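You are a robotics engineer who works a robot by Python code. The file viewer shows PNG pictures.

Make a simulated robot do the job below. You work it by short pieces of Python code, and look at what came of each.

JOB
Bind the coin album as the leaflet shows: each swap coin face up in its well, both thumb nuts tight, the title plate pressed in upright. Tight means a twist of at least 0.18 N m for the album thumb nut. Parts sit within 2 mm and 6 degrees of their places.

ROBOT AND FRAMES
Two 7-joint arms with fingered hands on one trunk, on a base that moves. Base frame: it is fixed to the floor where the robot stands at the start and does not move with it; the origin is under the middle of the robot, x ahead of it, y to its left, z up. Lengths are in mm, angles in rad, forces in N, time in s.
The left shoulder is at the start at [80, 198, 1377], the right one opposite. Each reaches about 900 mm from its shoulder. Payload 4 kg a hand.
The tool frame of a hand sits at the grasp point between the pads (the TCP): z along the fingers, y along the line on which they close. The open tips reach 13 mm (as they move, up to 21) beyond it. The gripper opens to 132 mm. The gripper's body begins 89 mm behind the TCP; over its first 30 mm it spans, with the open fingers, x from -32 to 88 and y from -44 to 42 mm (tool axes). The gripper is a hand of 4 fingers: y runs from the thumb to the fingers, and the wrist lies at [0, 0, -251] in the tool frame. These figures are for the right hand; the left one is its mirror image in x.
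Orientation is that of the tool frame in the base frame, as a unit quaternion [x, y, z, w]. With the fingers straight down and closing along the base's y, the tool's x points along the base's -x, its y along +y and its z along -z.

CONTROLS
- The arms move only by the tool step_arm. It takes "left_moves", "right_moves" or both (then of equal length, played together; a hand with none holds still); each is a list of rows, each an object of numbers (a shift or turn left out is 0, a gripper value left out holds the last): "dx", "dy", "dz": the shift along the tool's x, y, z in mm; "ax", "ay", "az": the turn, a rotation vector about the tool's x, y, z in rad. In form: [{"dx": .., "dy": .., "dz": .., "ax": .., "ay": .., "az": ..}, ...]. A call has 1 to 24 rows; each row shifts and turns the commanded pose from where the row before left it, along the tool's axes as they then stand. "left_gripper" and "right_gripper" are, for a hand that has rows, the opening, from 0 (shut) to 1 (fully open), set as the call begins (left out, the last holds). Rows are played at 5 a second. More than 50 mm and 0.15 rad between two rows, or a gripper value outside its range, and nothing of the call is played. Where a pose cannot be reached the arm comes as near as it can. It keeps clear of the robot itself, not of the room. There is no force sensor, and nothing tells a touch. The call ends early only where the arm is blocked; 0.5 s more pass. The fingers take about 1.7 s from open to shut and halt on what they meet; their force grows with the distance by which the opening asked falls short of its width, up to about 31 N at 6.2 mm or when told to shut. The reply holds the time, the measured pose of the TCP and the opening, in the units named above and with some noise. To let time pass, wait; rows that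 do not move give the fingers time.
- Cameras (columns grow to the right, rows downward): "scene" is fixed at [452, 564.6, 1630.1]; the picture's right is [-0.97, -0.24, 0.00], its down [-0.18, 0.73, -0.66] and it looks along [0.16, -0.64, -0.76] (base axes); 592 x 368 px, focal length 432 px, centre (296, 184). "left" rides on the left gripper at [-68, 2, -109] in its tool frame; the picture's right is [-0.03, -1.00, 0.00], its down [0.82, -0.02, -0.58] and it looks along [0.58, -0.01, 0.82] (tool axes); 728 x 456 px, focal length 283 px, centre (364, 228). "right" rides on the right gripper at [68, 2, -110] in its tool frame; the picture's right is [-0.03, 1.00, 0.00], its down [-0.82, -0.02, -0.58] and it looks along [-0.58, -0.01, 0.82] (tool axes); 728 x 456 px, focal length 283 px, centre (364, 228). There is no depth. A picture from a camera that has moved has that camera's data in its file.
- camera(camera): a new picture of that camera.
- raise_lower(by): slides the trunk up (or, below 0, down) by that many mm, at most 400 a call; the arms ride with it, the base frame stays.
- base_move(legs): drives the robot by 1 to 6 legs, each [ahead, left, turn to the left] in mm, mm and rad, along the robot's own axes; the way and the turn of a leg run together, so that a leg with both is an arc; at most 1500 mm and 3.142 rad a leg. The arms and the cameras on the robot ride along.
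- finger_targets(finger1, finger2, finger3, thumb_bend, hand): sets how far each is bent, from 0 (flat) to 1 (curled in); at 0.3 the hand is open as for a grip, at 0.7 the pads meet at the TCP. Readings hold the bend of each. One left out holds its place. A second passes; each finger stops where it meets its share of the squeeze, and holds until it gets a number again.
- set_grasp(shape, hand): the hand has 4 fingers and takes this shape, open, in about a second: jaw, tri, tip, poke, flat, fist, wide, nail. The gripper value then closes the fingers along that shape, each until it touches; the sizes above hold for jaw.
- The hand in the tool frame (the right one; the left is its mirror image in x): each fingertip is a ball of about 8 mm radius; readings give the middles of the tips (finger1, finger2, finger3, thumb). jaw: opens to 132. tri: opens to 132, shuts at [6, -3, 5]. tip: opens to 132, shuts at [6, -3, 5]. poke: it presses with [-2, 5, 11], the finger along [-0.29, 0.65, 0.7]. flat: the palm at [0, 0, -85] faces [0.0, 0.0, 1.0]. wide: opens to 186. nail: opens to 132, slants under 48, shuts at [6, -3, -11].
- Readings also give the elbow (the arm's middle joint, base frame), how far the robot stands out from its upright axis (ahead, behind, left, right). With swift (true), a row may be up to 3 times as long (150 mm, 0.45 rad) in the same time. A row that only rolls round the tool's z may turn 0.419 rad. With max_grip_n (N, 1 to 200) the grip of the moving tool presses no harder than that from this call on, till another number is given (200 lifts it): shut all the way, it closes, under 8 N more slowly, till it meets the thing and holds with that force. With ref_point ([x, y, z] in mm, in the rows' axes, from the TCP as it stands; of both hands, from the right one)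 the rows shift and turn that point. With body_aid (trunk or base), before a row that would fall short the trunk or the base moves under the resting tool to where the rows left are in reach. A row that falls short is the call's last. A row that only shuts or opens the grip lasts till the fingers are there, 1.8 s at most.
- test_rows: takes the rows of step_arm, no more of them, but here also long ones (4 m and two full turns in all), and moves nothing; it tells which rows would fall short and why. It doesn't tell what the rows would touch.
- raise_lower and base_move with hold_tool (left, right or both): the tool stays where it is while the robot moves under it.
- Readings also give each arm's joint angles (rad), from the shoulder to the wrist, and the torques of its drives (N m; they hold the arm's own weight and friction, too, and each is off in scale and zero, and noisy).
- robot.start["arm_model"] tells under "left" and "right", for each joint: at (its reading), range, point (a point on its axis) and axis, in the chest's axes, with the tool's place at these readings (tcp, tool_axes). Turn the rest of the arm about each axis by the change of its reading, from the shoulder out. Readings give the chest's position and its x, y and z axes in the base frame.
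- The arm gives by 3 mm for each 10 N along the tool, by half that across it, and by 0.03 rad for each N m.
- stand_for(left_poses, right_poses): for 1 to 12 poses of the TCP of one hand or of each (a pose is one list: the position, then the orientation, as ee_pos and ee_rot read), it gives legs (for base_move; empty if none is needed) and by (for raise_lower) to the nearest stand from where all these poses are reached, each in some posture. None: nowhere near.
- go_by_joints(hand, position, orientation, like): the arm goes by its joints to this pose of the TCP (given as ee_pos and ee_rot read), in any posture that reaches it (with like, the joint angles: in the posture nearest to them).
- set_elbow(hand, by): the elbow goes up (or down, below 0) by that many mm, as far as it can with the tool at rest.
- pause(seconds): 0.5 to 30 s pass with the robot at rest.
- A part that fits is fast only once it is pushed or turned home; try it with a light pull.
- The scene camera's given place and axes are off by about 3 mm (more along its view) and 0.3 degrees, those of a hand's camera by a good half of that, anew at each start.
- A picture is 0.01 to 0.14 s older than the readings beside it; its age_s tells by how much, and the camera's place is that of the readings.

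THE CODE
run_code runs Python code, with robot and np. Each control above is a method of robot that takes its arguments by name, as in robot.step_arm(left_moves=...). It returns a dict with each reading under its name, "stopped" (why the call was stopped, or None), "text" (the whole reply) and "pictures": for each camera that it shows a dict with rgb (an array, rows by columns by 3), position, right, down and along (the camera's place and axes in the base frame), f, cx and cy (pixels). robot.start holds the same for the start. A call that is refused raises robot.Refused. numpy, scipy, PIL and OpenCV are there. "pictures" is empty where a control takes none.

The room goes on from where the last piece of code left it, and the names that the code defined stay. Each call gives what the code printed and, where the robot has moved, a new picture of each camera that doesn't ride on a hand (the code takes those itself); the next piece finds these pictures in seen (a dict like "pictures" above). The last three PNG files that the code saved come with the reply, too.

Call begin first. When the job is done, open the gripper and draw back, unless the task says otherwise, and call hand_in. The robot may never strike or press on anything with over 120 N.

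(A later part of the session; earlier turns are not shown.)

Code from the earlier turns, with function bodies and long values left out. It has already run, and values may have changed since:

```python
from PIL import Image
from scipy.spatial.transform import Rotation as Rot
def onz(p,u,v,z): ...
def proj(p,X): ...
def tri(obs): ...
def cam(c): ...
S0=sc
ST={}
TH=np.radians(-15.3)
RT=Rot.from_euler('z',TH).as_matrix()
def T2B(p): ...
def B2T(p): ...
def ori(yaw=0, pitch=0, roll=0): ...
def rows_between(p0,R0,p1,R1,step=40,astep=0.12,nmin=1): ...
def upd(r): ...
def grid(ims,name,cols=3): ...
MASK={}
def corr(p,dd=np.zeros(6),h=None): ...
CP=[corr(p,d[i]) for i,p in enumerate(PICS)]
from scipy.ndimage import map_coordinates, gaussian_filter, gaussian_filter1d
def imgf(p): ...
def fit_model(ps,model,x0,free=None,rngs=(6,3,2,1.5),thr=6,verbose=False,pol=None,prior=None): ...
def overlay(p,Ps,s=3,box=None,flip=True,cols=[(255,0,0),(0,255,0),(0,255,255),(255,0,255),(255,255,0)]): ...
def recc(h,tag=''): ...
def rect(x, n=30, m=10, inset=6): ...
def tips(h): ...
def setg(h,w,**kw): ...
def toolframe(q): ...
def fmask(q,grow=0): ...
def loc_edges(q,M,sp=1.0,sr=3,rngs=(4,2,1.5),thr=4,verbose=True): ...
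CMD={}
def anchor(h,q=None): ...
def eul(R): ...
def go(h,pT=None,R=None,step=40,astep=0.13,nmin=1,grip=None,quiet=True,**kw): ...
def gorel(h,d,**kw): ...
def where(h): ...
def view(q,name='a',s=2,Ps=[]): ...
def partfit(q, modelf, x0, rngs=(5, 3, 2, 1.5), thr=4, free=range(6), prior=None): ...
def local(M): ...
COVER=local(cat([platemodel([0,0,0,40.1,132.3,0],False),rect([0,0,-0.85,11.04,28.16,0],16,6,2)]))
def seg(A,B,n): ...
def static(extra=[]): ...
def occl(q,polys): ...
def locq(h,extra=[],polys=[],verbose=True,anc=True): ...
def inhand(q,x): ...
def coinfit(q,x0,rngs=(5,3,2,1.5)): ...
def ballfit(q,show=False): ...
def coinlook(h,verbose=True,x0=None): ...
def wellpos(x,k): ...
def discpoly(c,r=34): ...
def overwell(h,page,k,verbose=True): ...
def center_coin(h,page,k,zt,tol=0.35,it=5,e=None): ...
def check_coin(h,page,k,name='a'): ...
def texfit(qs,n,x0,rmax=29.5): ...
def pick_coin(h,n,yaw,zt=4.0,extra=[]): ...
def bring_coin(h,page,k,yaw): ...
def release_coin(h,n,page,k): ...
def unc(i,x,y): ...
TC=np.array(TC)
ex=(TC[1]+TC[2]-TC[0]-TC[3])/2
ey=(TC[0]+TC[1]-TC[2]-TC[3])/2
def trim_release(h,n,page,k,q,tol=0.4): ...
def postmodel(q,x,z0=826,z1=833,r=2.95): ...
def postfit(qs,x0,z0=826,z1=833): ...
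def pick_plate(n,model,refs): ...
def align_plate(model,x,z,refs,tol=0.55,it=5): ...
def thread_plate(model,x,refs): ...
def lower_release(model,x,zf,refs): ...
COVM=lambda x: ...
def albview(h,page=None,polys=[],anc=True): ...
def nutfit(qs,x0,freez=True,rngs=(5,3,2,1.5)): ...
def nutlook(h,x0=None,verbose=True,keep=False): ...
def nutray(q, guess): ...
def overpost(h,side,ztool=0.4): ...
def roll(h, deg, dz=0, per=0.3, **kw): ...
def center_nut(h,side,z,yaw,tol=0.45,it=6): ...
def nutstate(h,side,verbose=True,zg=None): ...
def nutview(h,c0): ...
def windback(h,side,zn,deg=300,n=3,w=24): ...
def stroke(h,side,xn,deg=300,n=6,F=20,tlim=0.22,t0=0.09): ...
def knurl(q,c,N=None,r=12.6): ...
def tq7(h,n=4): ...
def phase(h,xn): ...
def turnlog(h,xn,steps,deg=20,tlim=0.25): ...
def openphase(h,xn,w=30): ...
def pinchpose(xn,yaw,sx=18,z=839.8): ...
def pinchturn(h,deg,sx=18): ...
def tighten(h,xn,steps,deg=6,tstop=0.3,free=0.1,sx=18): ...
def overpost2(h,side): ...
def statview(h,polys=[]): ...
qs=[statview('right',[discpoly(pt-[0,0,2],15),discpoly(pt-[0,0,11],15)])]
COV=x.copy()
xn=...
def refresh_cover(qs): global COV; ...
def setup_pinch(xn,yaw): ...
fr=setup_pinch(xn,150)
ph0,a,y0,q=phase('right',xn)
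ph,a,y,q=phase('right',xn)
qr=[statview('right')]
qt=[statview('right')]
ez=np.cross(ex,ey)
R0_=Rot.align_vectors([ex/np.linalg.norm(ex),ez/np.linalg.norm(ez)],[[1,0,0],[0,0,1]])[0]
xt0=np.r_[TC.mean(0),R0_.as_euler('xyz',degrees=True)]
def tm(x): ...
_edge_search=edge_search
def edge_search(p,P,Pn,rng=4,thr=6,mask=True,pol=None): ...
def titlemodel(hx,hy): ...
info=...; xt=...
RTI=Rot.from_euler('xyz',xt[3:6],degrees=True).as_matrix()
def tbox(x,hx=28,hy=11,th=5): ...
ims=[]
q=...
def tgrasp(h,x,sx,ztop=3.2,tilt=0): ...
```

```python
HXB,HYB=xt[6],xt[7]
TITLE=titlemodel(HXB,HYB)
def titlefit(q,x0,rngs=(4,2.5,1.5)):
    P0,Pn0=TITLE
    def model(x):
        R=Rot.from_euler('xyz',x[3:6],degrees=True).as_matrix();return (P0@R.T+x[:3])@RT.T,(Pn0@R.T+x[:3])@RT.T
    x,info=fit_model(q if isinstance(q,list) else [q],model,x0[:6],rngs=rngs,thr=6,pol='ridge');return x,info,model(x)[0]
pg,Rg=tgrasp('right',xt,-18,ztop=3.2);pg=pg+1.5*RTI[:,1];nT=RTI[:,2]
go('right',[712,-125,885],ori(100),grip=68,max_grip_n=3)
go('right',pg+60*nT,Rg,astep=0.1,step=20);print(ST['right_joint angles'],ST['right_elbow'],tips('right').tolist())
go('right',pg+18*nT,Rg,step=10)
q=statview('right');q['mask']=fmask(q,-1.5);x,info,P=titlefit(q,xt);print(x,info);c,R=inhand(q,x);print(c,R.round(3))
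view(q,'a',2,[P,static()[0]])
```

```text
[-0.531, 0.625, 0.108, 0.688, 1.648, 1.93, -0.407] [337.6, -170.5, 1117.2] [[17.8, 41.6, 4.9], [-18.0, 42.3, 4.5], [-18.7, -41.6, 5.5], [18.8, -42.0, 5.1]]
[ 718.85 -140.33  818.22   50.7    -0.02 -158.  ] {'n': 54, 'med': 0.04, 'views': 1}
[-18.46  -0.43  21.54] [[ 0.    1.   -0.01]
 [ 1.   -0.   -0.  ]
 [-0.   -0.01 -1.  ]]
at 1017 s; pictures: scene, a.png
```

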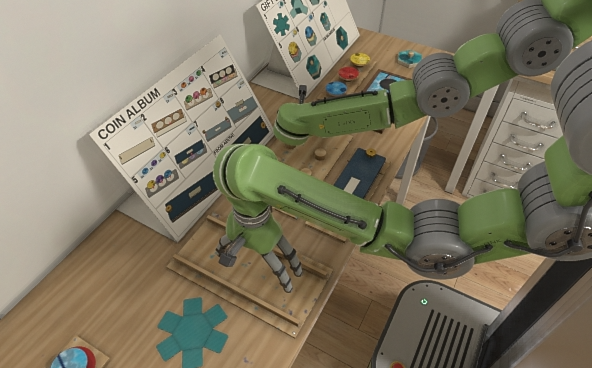

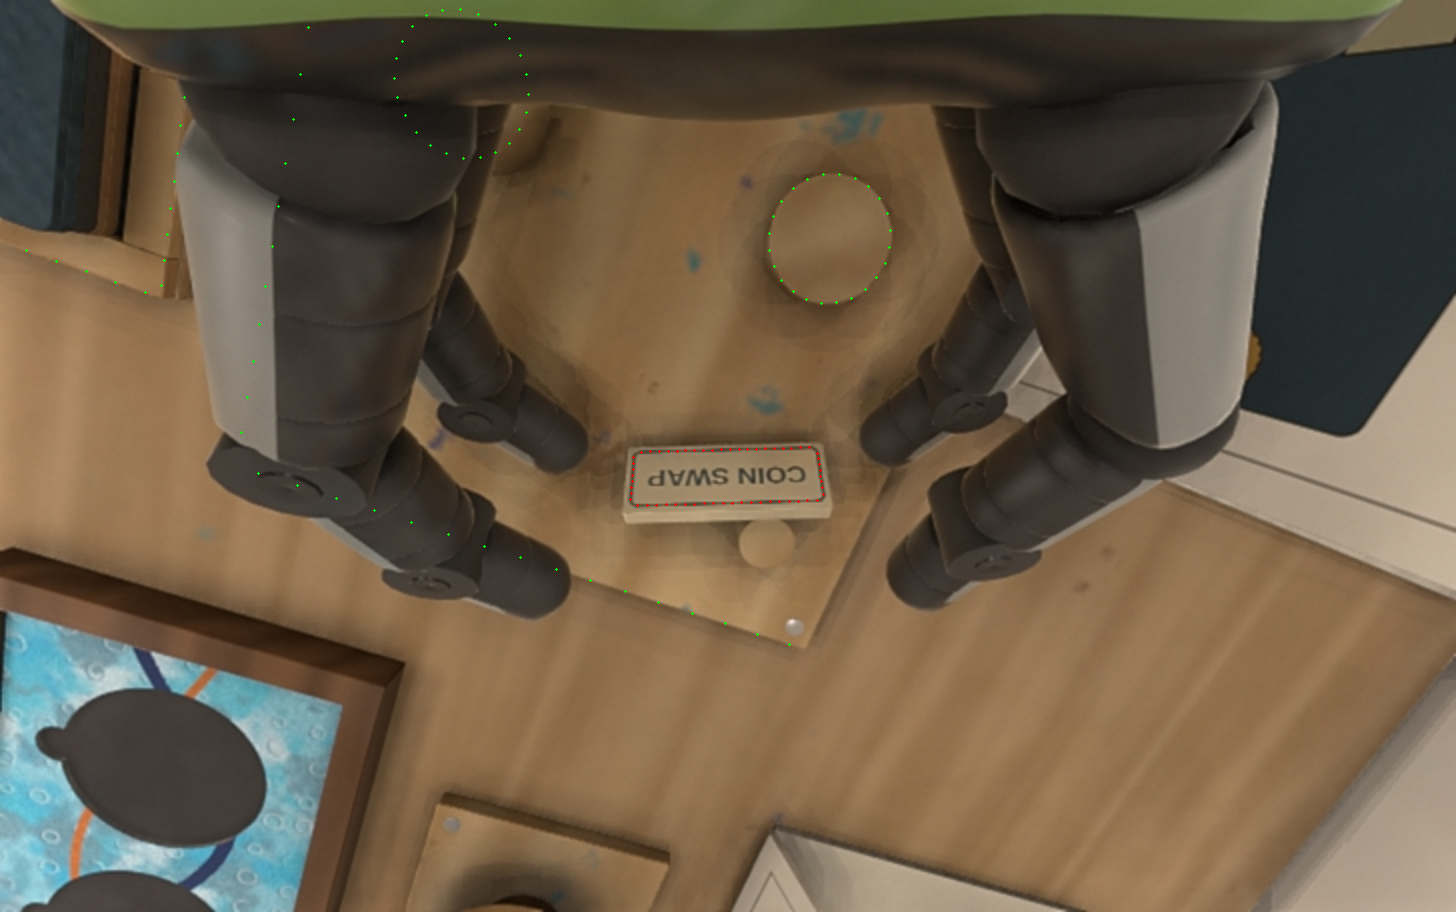

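```python
def titlelook(h,c0=(-19.3,0,2.8),verbose=True):
    q=recc(h);q['mask']=fmask(q,-1.5);pt,Rt=toolframe(q)
    Rm=RT.T@Rt@np.array([[0,1,0],[1,0,0],[0,0,-1.0]])
    x0=np.r_[B2T(pt+Rt@np.array(c0)),Rot.from_matrix(Rm).as_euler('xyz',degrees=True)]
    x,info,P=titlefit(q,x0,rngs=(5,3,2,1.5));c,R=inhand(q,x)
    a=np.degrees(Rot.from_matrix(R@np.array([[0,1,0],[1,0,0],[0,0,-1.0]]).T).as_rotvec())
    if verbose: print('title in hand',c,'rot about tool xyz',a,info,'w',tips(h)[:,1])
    return q,c,R,P
tgt=np.array([-19.3,0,2.8])
gorel('right',B2T(CMD['right'][1].apply(c-tgt-[0,0,2])),step=5)
for i in range(4):
    q0,c,R,P=titlelook('right',tgt+[0,0,2 if i==0 else 0]);e=c-tgt
    if np.abs(e).max()<0.6: break
    gorel('right',B2T(CMD['right'][1].apply(e*0.85)))
setg('right',0,max_grip_n=5)
q1,c,R,P=titlelook('right')
gorel('right',np.array([0,0,4.0])+2*nT,step=2)
q2,c,R,P=titlelook('right',c)
upd(robot.pause(seconds=1.5));q2,c,R,P=titlelook('right',c)
grid([overlay(q,[],4,(289,170,439,300)) for q in (q0,q1,q2)],'a',3)
```

```text
title in hand [-20.04   0.14   4.72] rot about tool xyz [-0.08  0.32 -0.28] {'n': 56, 'med': 0.04, 'views': 1} w [ 41.6  42.3 -41.6 -42. ]
title in hand [-19.69   0.08   3.42] rot about tool xyz [ 0.05  0.31 -0.19] {'n': 56, 'med': 0.04, 'views': 1} w [ 41.6  42.3 -41.6 -42. ]
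title in hand [-18.66  -0.1    2.86] rot about tool xyz [ 0.02  0.39 -0.19] {'n': 55, 'med': 0.03, 'views': 1} w [ 41.6  42.3 -41.6 -42. ]
title in hand [-19.75   0.84   2.84] rot about tool xyz [-0.15  0.3  -0.31] {'n': 55, 'med': 0.03, 'views': 1} w [ 41.6  42.3 -41.6 -42. ]
title in hand [-18.6    0.3    1.52] rot about tool xyz [ 0.15  0.   -0.16] {'n': 47, 'med': 0.04, 'views': 1} w [  6.6  33.8 -33.8  -6. ]
title in hand [-18.6    0.28   1.53] rot about tool xyz [ 0.12  0.05 -0.17] {'n': 47, 'med': 0.04, 'views': 1} w [  6.6  33.8 -33.8  -6. ]
title in hand [-18.6    0.29   1.54] rot about tool xyz [ 0.13  0.04 -0.18] {'n': 47, 'med': 0.04, 'views': 1} w [  6.6  33.8 -33.8  -6. ]
at 1031 s; pictures: scene, a.png
```

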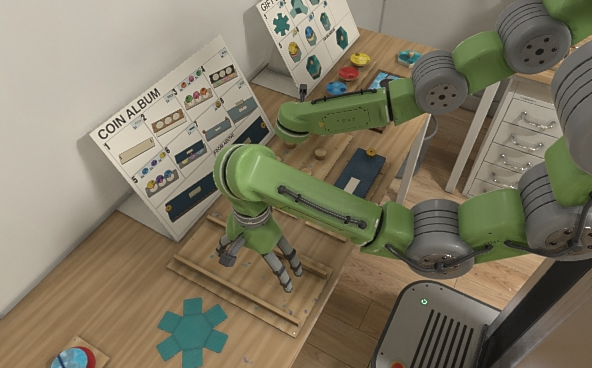

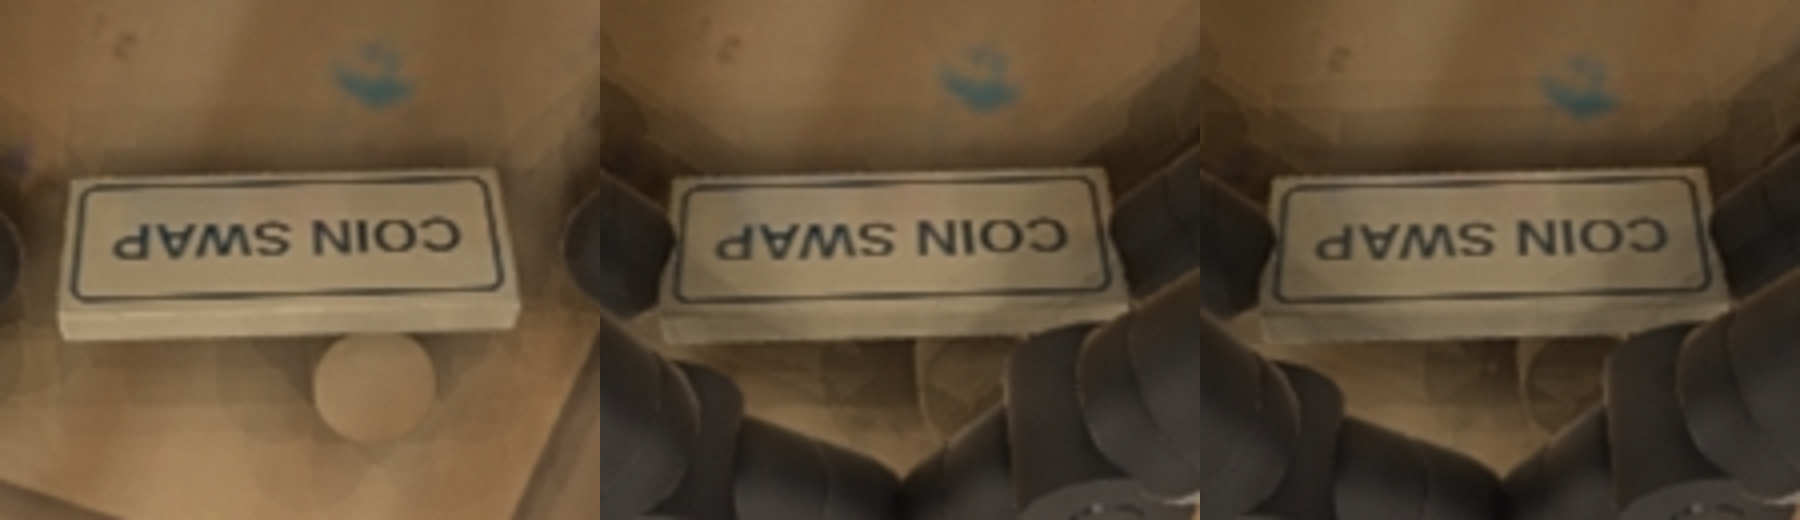

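```python
gorel('right',[-3,8,45],step=8)
go('right',[640,-90,885],ori(140),step=15,astep=0.08)
q,c,R,P=titlelook('right',c)
go('right',[COV[0]+18.6,COV[1],868],ori(180+COV[5]),step=15,astep=0.08);print(ST['right_joint angles'])
go('right',[COV[0]+18.6,COV[1],850],ori(180+COV[5]),step=8)
NUTP=lambda:[discpoly(np.array([510,v,z]),15) for v in (114,-126.5) for z in (838,829)]
def overrecess(c):
    q,c,R,P=titlelook('right',c,verbose=False);pt,Rt=toolframe(q)
    xw=np.r_[B2T(pt+Rt@c),Rot.from_matrix(RT.T@Rt@R).as_euler('xyz',degrees=True)]
    q['mask']=occl(q,[tbox(xw,29.5,12.5,6)[0]@RT.T]+NUTP())
    q=loc_edges(q,static([COVM(COV)]),sp=0.8,sr=1.5);anchor('right',q);pt,Rt=toolframe(q)
    xw=np.r_[B2T(pt+Rt@c),Rot.from_matrix(RT.T@Rt@R).as_euler('xyz',degrees=True)]
    e=np.r_[xw[:3]-COV[:3],xw[3:5],xw[5]+90-COV[5]];print('in hand',c,'title-recess',e,'tool z',B2T(pt)[2].round(2))
    return q,c,e,xw
q,c,e,xw=overrecess(c)
view(q,'a',2,[static([COVM(COV)])[0]])
```

```text
title in hand [-18.66   0.27   1.73] rot about tool xyz [ 0.12  0.04 -0.17] {'n': 47, 'med': 0.04, 'views': 1} w [  6.6  33.8 -33.8  -6. ]
[-0.485, -0.126, 0.707, 1.304, 2.232, 2.398, -1.998]
loce right 101 med 0.2 dT [1.07 0.   0.57] [0.97 1.19 0.44]
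in hand [-18.67   0.25   1.76] title-recess [-0.76 -0.28 24.47  0.06  0.37  0.24] tool z 850.5
at 1042 s; pictures: scene, a.png
```

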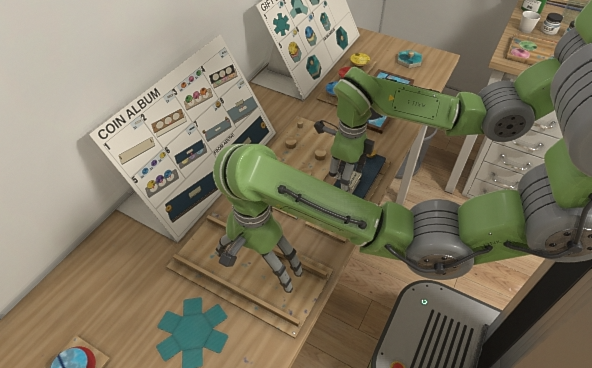

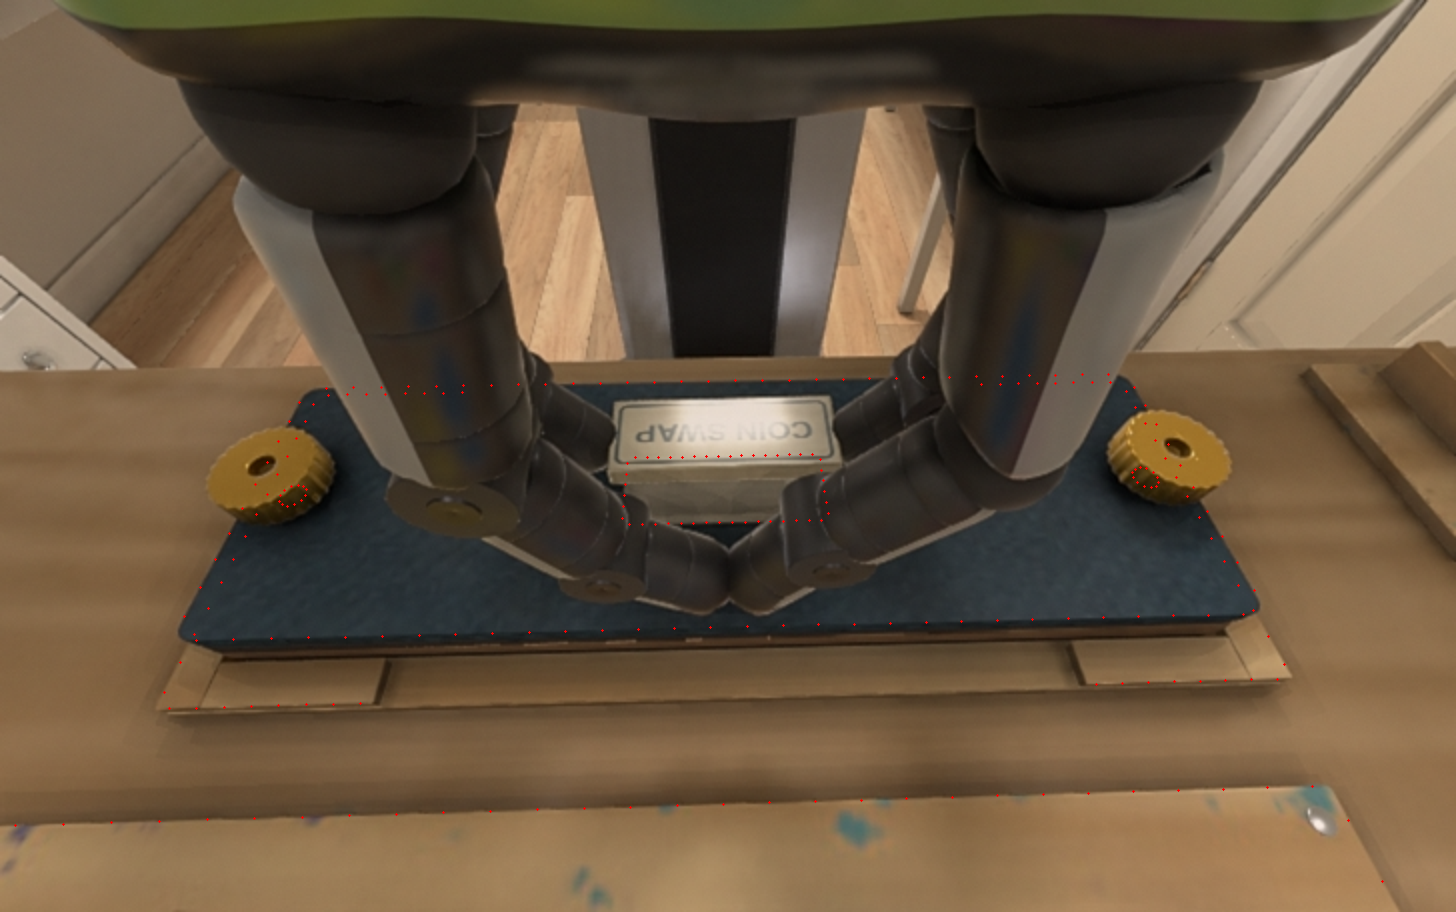

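```python
def overrecess(c):
    q,c,R,P=titlelook('right',c,verbose=False);pt,Rt=toolframe(q)
    xw=np.r_[B2T(pt+Rt@c),Rot.from_matrix(RT.T@Rt@R).as_euler('xyz',degrees=True)]
    q['mask']=occl(q,[tbox(xw,29.5,12.5,6)[0]@RT.T]+NUTP())
    q=loc_edges(q,static([COVM(COV)]),sp=0.8,sr=1.5,verbose=False);anchor('right',q);pt,Rt=toolframe(q)
    xw=np.r_[B2T(pt+Rt@c),Rot.from_matrix(RT.T@Rt@R).as_euler('xyz',degrees=True)]
    xc,info,_=partfit(q,COVER,COV,free=[0,1,5],rngs=(2,1.5))
    e=np.r_[xw[:3]-xc[:3],xw[3:5],xw[5]+90-xc[5]];print('in hand',c,'title-recess',e,'tool z',B2T(pt)[2].round(2),'cover',xc[[0,1,5]])
    return q,c,e,xw
for i in range(10):
    z=B2T(CMD['right'][0])[2]
    gorel('right',np.array([-e[0],-e[1],839.7-z])*(1 if i==0 else 0.75),step=4)
    q,c,e,xw=overrecess(c)
    if np.abs(e[:2]).max()<0.22 and B2T(CMD['right'][0])[2]<840.5: break
overlay(q,[tbox(np.r_[COV[:3],0,0,COV[5]-90],28.5,11.5,0.01)[1]],6,(274,170,454,290)).save('a.png')
```

```text
in hand [-18.64   0.21   1.73] title-recess [ -16.2  7022.43   14.24    0.1    -0.02    0.45] tool z 840.26 cover [  526.82 -7031.61     0.12]
  >> right hand out of reach, approached as far as the arm can: row 23 (row 23: the arm is stretched; short by 6.0 mm and 0.0 rad)
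right T [ 530.7 -670.3  841.8] yaw,pitch,roll [-179.63, 0.11, 0.02] w 0.0 q [0.92, 1.052, -0.052, 0.316, 2.684, 1.562, -2.957] t 1083.0
Traceback (most recent call last):
  File "code96", line 13, in <module>
    gorel('right',np.array([-e[0],-e[1],839.7-z])*(1 if i==0 else 0.75),step=4)
    ~~~~~^^^^^^^^^^^^^^^^^^^^^^^^^^^^^^^^^^^^^^^^^^^^^^^^^^^^^^^^^^^^^^^^^^^^^^
  File "code23", line 22, in gorel
    def gorel(h,d,**kw): return go(h,B2T(CMD[h][0])+np.array(d,float),**kw)
                                ~~^^^^^^^^^^^^^^^^^^^^^^^^^^^^^^^^^^^^^^^^^
  File "code23", line 18, in go
    else: anchor(h);show(h);raise RuntimeError('move fell short')
                            ^^^^^^^^^^^^^^^^^^^^^^^^^^^^^^^^^^^^^
RuntimeError: move fell short
at 1083 s; pictures: scene
```

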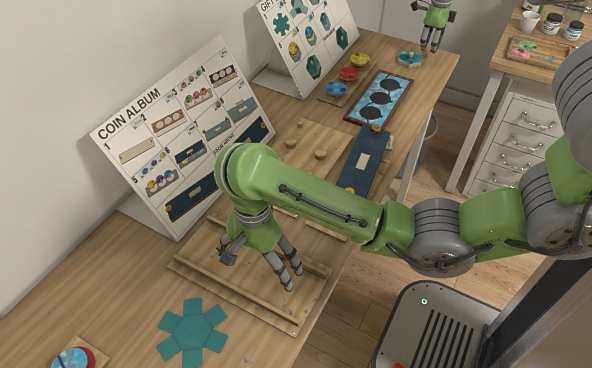

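```python
S1=cam('scene');R1_=corr(dict(cam('right'),h='right'))
print({k:ST[k] for k in ST if k.startswith('right')})
def scrop(p,box,s): 
    im=Image.fromarray(p['rgb']).crop(box);return im.resize((im.width*s,im.height*s),Image.LANCZOS)
grid([scrop(S0,(270,0,470,250),4),scrop(S1,(270,0,470,250),4)],'a',2)
view(R1_,'b',2)
```

```text
{'right_ee_pos': [335.0, -786.6, 841.8], 'right_ee_rot': [0.992, -0.13, 0.001, 0.0], 'right_gripper_width': 0.0, 'right_shape': 'jaw', 'right_bend': [0.71, 0.71, 0.71, 0.7], 'right_fingertips': [[17.6, 4.3, 6.3], [-18.1, 6.6, 4.3], [-18.0, -6.6, 5.6], [18.3, -4.0, 5.0]], 'right_joint angles': [0.92, 1.052, -0.052, 0.316, 2.684, 1.562, -2.957], 'right_joint torques': [-0.12, 20.72, 11.64, 6.44, -0.06, 0.03, 0.13], 'right_elbow': [226.1, -524.1, 1207.4], 'right hand out of reach, approached as far as the arm can': 'row 23 (row 23: the arm is stretched; short by 6.0 mm and 0.0 rad)', "right joints allow a turn about the tool's z of": [5.934, 0.0]}
at 1083 s; pictures: a.png, b.png
```

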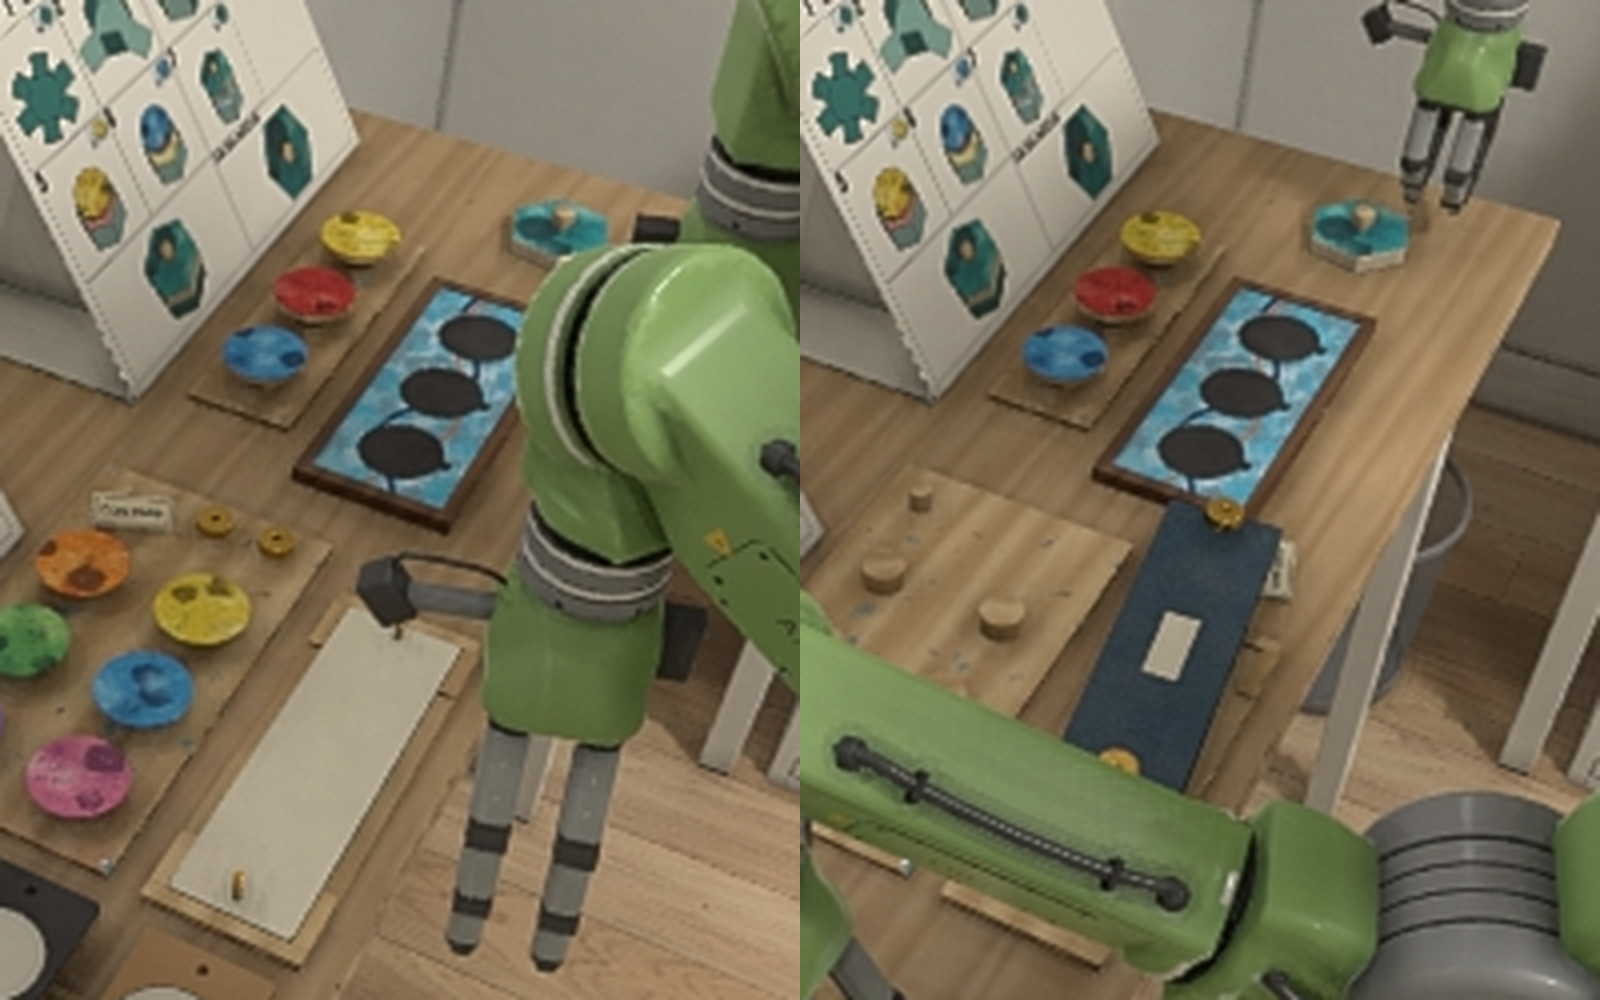

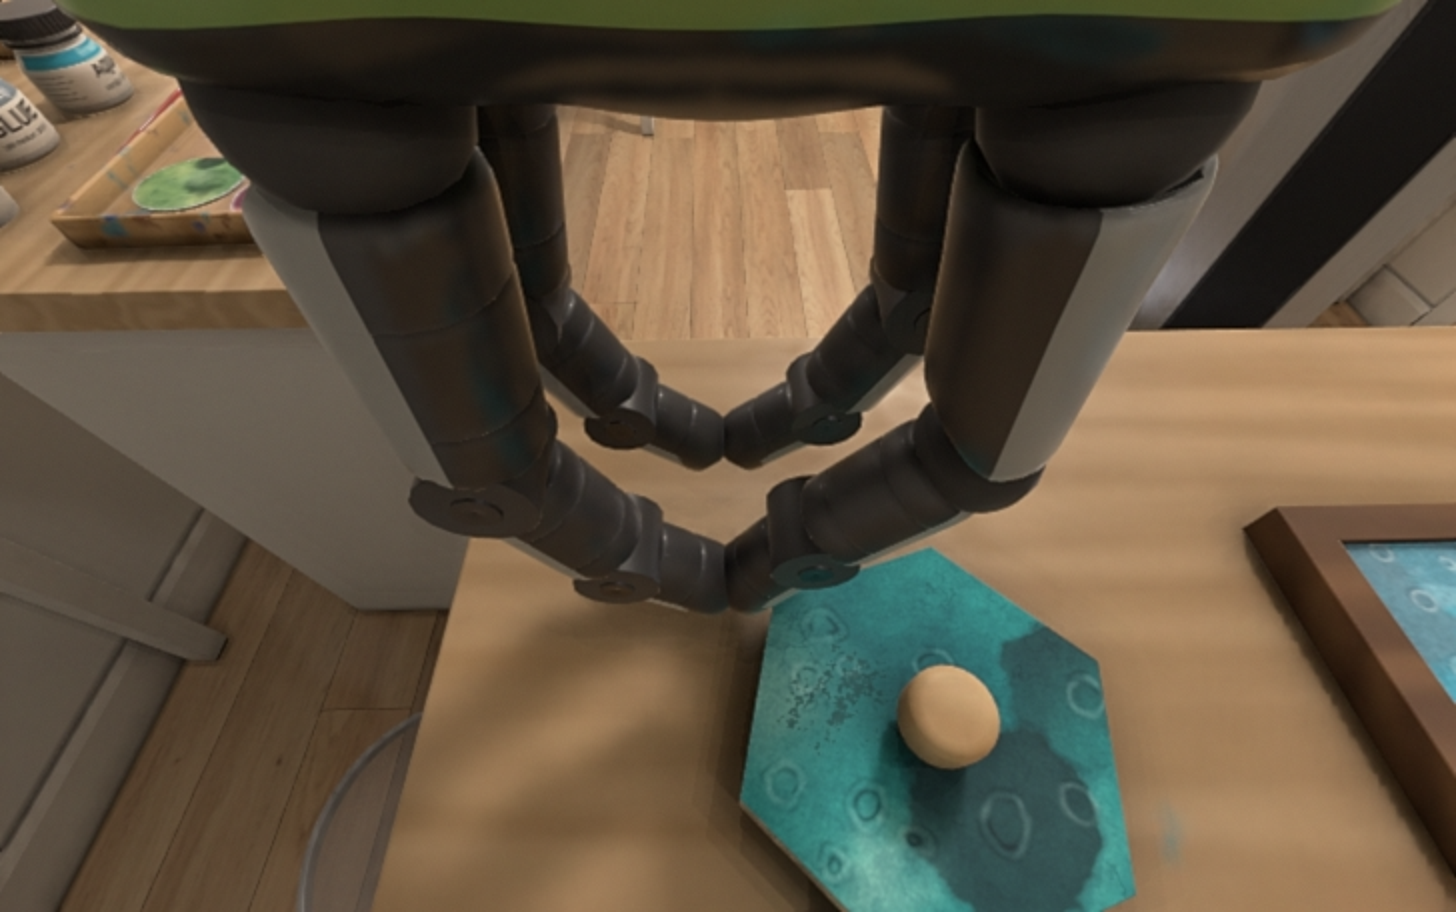

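```python
_go=go
def go(h,pT=None,R=None,far=False,**kw):
    if pT is not None:
        pT=np.array(pT,float);p0=B2T(CMD[h][0])
        assert np.all(np.isfinite(pT)) and 430<pT[0]<800 and -700<pT[1]<450 and 808<pT[2]<1150,('outside work space',pT)
        if min(p0[2],pT[2])<858 and not far: assert np.hypot(*(pT-p0)[:2])<=12,('long low move refused',p0,pT)
    return _go(h,pT,R,**kw)
_fit_model=fit_model
def fit_model(ps,model,x0,free=None,rngs=(6,3,2,1.5),thr=6,verbose=False,pol=None,prior=None):
    n=len(x0) if free is None else len(list(free))
    x,info=_fit_model(ps,model,x0,free,rngs,thr,verbose,pol,prior if prior is not None else [5.0]*n)
    assert np.abs(x-np.array(x0,float)).max()<15,('fit ran away',x)
    return x,info
anchor('right');anchor('left')
go('right',[530.7,-665,930],step=15)
go('right',[540,-520,940],ori(90));go('right',[520,-260,930],ori(45),grip=132)
qd=[recc('right')]
go('right',[520,-120,915],ori(0));qd.append(recc('right'))
view(qd[0],'a',2);view(qd[1],'b',2)
```

```text
>> right hand out of reach, approached as far as the arm can: row 6 (row 6: joint 4, 7 at its end (1 is at the shoulder); short by 14.0 mm and 0.0 rad)
right T [ 533.3 -664.3  915.3] yaw,pitch,roll [179.9, 0.24, -0.08] w 0.0 q [0.913, 0.768, 0.492, 0.22, 2.594, 1.775, -3.032] t 1084.6
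Traceback (most recent call last):
  File "code98", line 16, in <module>
    go('right',[530.7,-665,930],step=15)
    ~~^^^^^^^^^^^^^^^^^^^^^^^^^^^^^^^^^^
  File "code98", line 8, in go
    return _go(h,pT,R,**kw)
  File "code23", line 18, in go
    else: anchor(h);show(h);raise RuntimeError('move fell short')
                            ^^^^^^^^^^^^^^^^^^^^^^^^^^^^^^^^^^^^^
RuntimeError: move fell short
at 1085 s; pictures: scene
```

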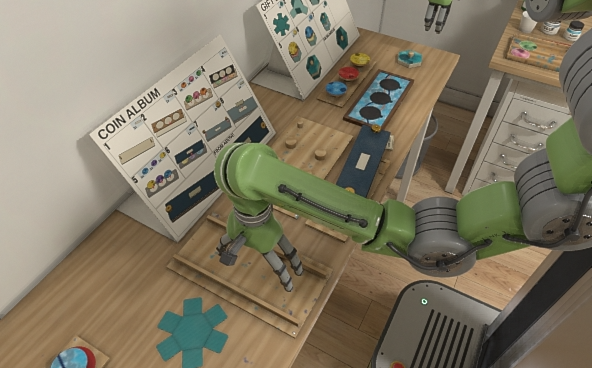

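```python
go('right',[533,-620,915],ori(130));go('right',[540,-520,925],ori(80));qd=[recc('right')]
go('right',[520,-260,925],ori(45),grip=132,max_grip_n=20)
qd.append(recc('right'))
go('right',[520,-120,915],ori(0));qd.append(recc('right'))
view(qd[1],'a',2);view(qd[2],'b',2)
```

```text
at 1095 s; pictures: scene, a.png, b.png
```

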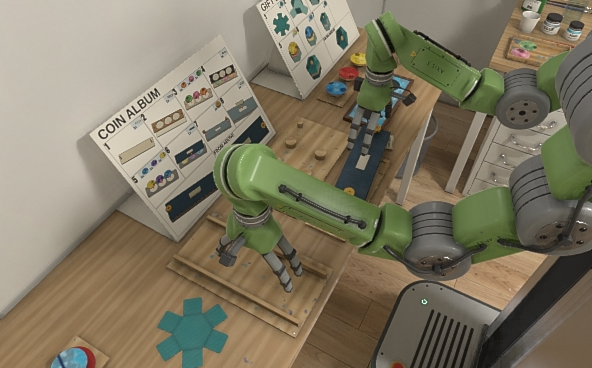

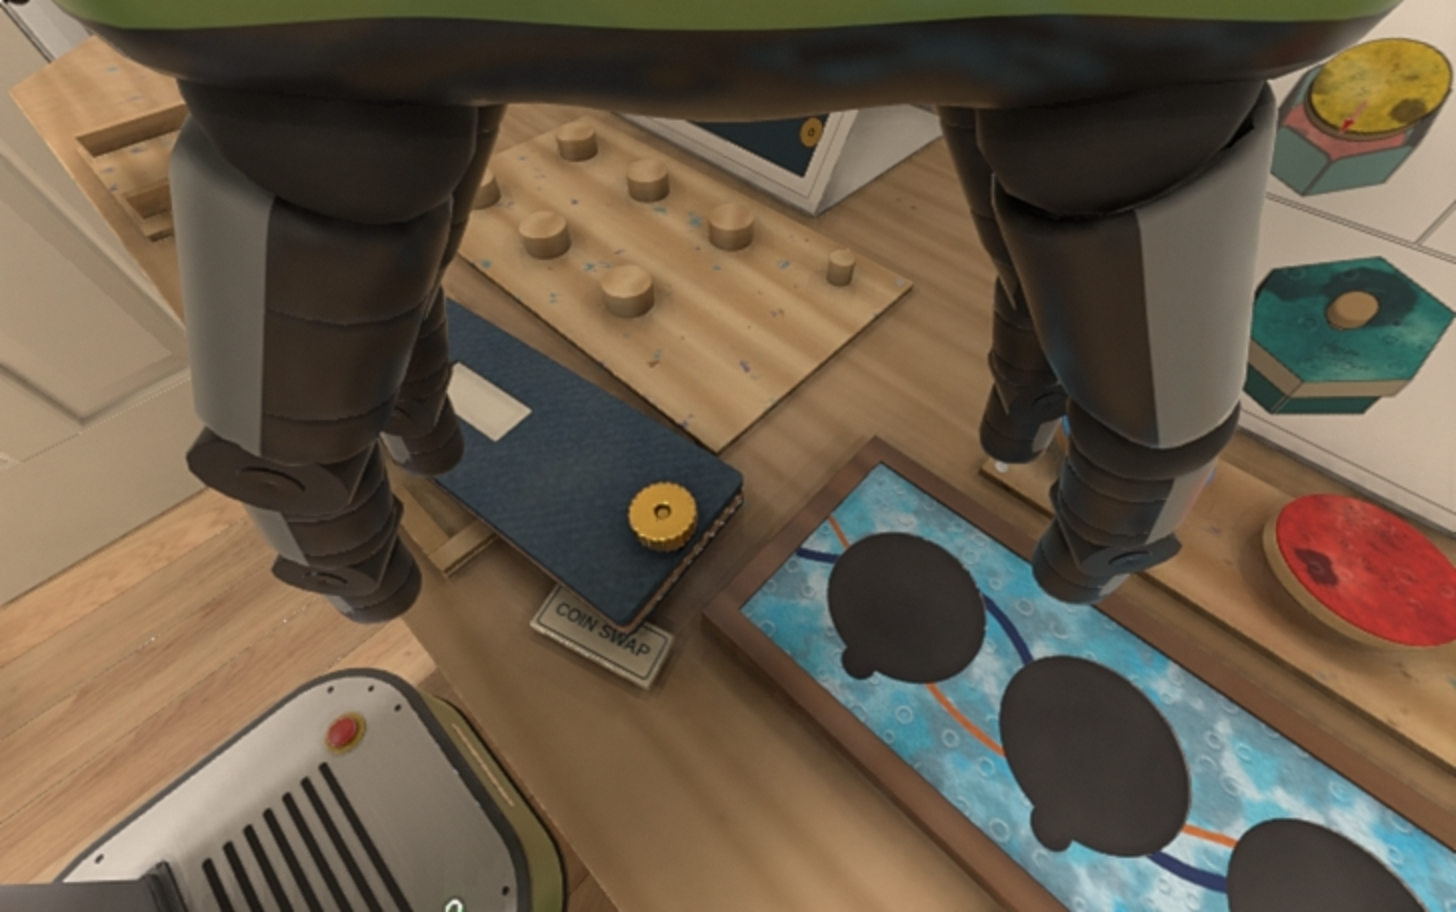

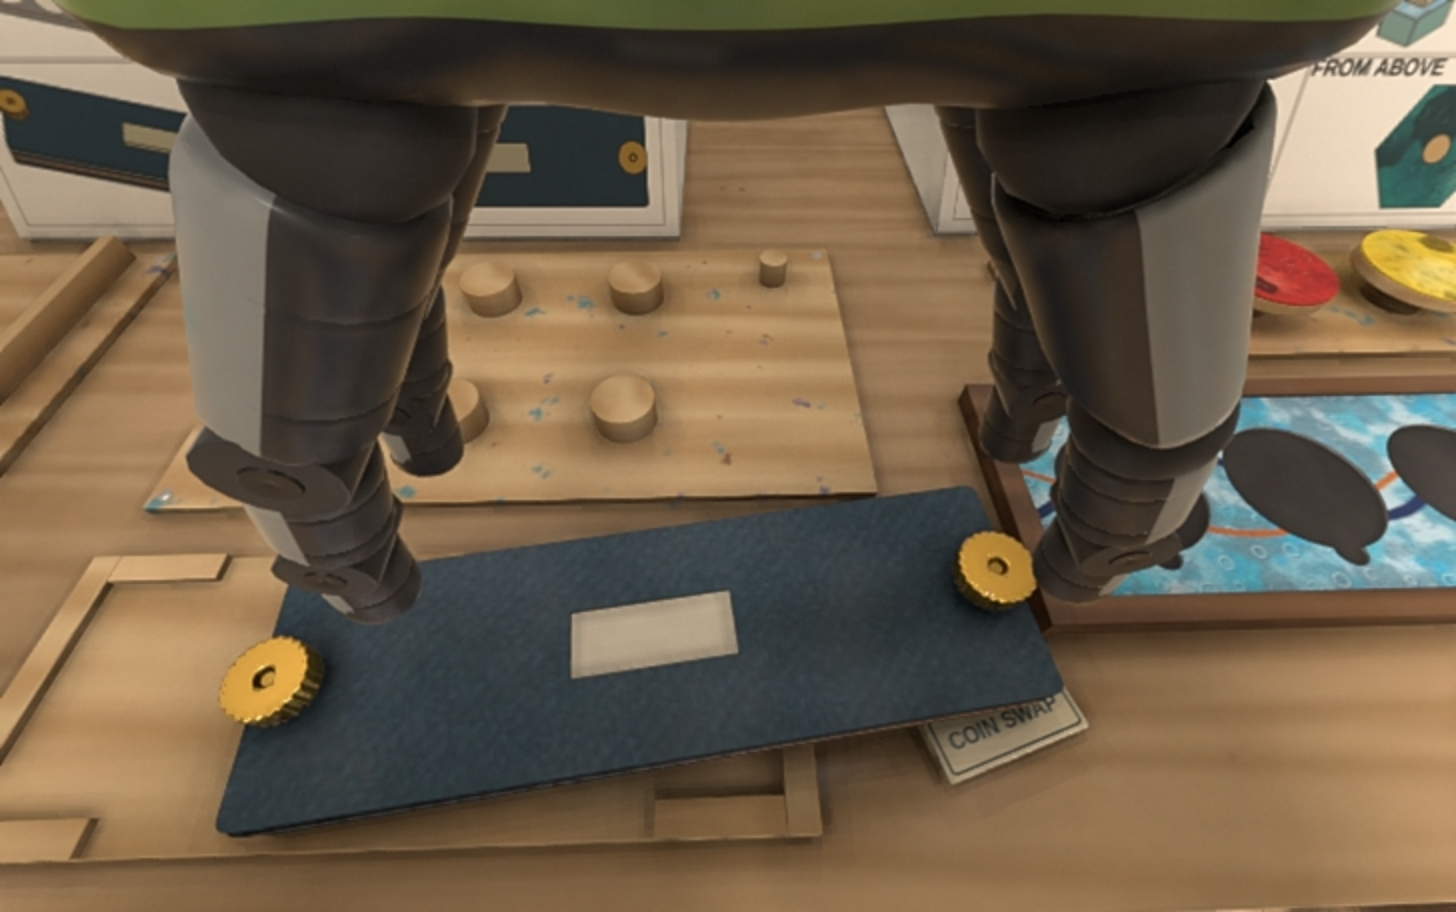

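```python
def freeview(h,x0,polys=[]):
    q=recc(h);R=Rot.from_euler('xyz',x0[3:6],degrees=True).as_matrix()
    box=(np.array([[a*44,b*136,c] for a in (-1,1) for b in (-1,1) for c in (0,-21)])@R.T+x0[:3])@RT.T
    nuts=[discpoly(R@[0,s*120.3,z]+x0[:3],15) for s in (1,-1) for z in (14,5)]
    q['mask']=occl(q,[box]+nuts+polys);q=loc_edges(q,static(),sp=0.8,sr=1.5,verbose=False);anchor(h,q);q['mask']=occl(q,nuts+polys);return q
def px(q,x,y): return (q,728-x/2,456-y/2)
NR,res=tri([px(qd[1],662,511),px(qd[2],996,566)]);NR=B2T(NR);print(NR,res)
NL=B2T(onz(*px(qd[2],265,678),NR[2]-2));print(NL,np.linalg.norm(NR-NL))
d=NL-NR;A0=np.r_[(NL+NR)/2-[0,0,14.1],-0.5,0,np.degrees(np.arctan2(-d[0],d[1]))];print(A0)
qa_=[freeview('right',A0)]
go('right',[525,-150,900],ori(90));qa_.append(freeview('right',A0))
go('right',[515,-30,895],ori(-85));qa_.append(freeview('right',A0))
go('right',[500,60,885],ori(0));qa_.append(freeview('right',A0))
ALBX,info,P=partfit(qa_,COVER,A0,rngs=(8,5,3,2,1.5));print(ALBX,info)
grid([overlay(q,[P,static()[0]],1.3) for q in qa_],'a',2)
```

```text
[ 531.96 -213.48  843.44] [array([ 0.3, -0.5]), array([0.2, 0.7])]
[501.17  21.95 841.44] 237.4507401408473
[516.56 -95.77 828.34  -0.5    0.     7.45]
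[518.14 -94.79 827.25  -1.43  -1.05   6.8 ] {'n': 384, 'med': 0.23, 'views': 4}
at 1108 s; pictures: scene, a.png
```

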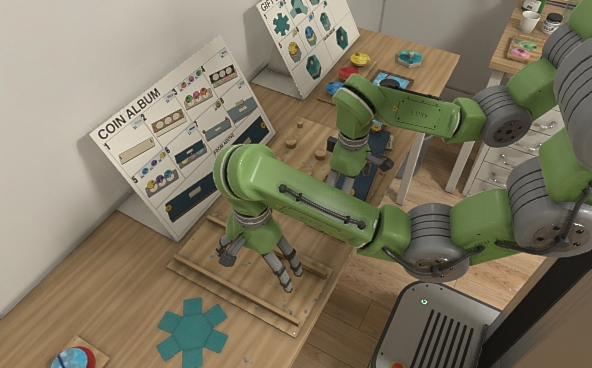

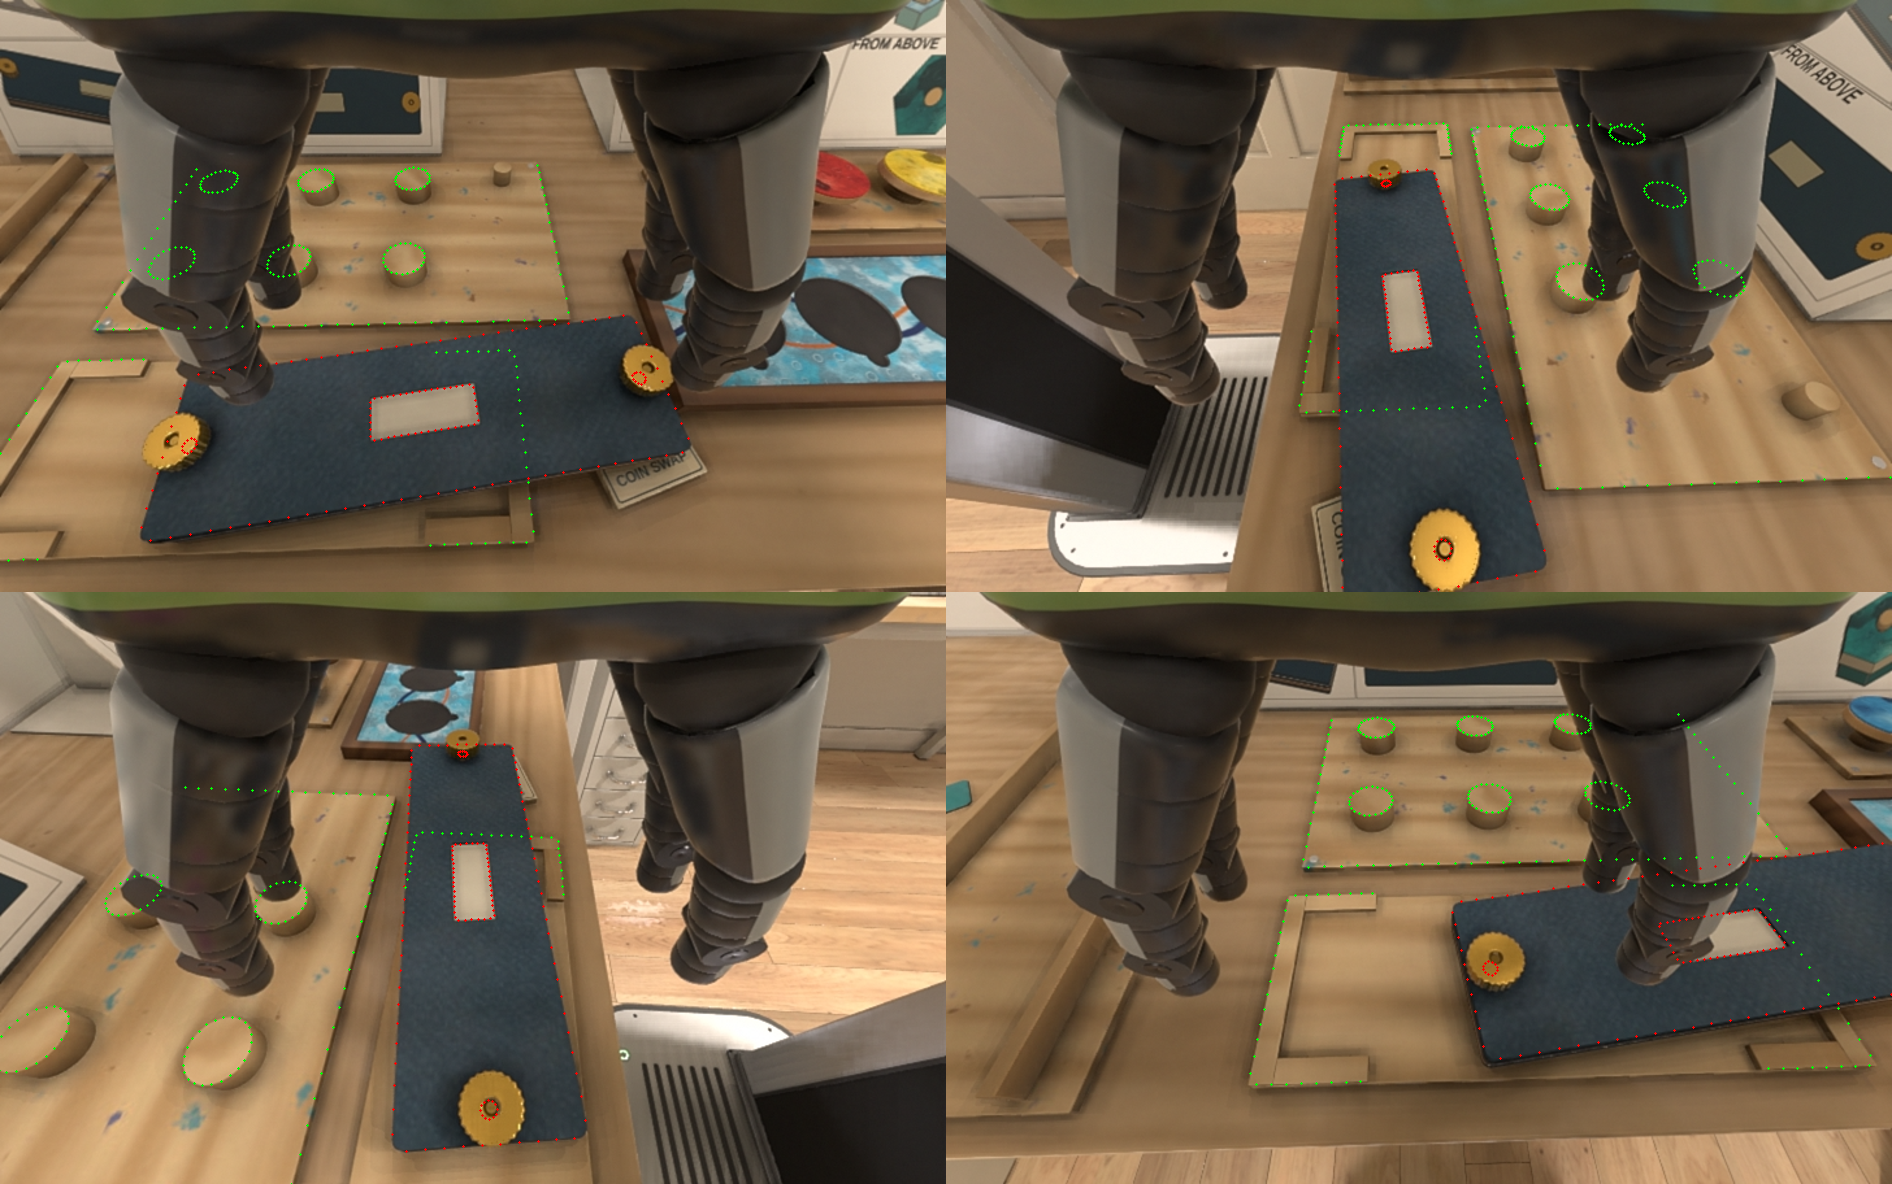

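```python
RA=Rot.from_euler('xyz',ALBX[3:6],degrees=True);RTr=Rot.from_euler('z',TH)
Rg=RTr*RA*RTr.inv()*ori(90)
pg=ALBX[:3]+RA.apply([0,0,-3.0])
go('right',[515,-20,895],ori(50));go('right',pg+[0,0,55],Rg,grip=98)
go('right',pg+[0,0,22],Rg,step=10)
q=freeview('right',ALBX);print(where('right'),pg,tips('right')[:,1])
go('right',pg,Rg,step=5)
q=freeview('right',ALBX);x,info,P=partfit(q,COVER,ALBX);print(x,info,inhand(q,x)[0])
setg('right',0,max_grip_n=31);print(ST['right_gripper_width'],tips('right').tolist(),ST['right_joint torques'])
gorel('right',[0,0,8],step=2)
q=recc('right');q['mask']=fmask(q);x,info,P=partfit(q,COVER,ALBX+[0,0,7,0,0,0]);print(x,info,inhand(q,x)[0],ST['right_joint torques'],tips('right').tolist())
view(q,'a',1.5,[P])
```

```text
(array([517.69, -96.79, 847.02]), array([96.3 ,  0.88, -1.17])) [518.21 -94.86 824.26] [ 57.1  56.5 -56.7 -56.6]
[518.13 -94.16 827.23  -1.31  -0.79   6.79] {'n': 102, 'med': 0.17, 'views': 1} [ 0.33 -0.72 -3.06]
73.9 [[18.5, 44.2, 5.0], [-16.9, 44.8, 5.3], [-18.8, -46.2, 4.7], [18.0, -44.8, 4.7]] [-0.41, 6.3, 7.73, 5.28, -0.14, 0.0, 0.07]
go right [517.45 -93.99 832.15] [96.82  1.29 -1.41] read err [0.89 0.14 4.85] [-1.03 -8.4   0.62] w 68.7
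[515.97 -89.45 833.21  -1.65   1.19   6.41] {'n': 49, 'med': 0.14, 'views': 1} [-5.26  3.5   4.84] [-0.19, 2.24, 3.94, 2.25, 0.06, 0.28, 0.1] [[17.8, 49.7, 4.5], [-18.5, 50.3, 5.0], [-17.7, -34.1, 4.8], [18.1, -31.9, 4.6]]
at 1118 s; pictures: scene, a.png
```

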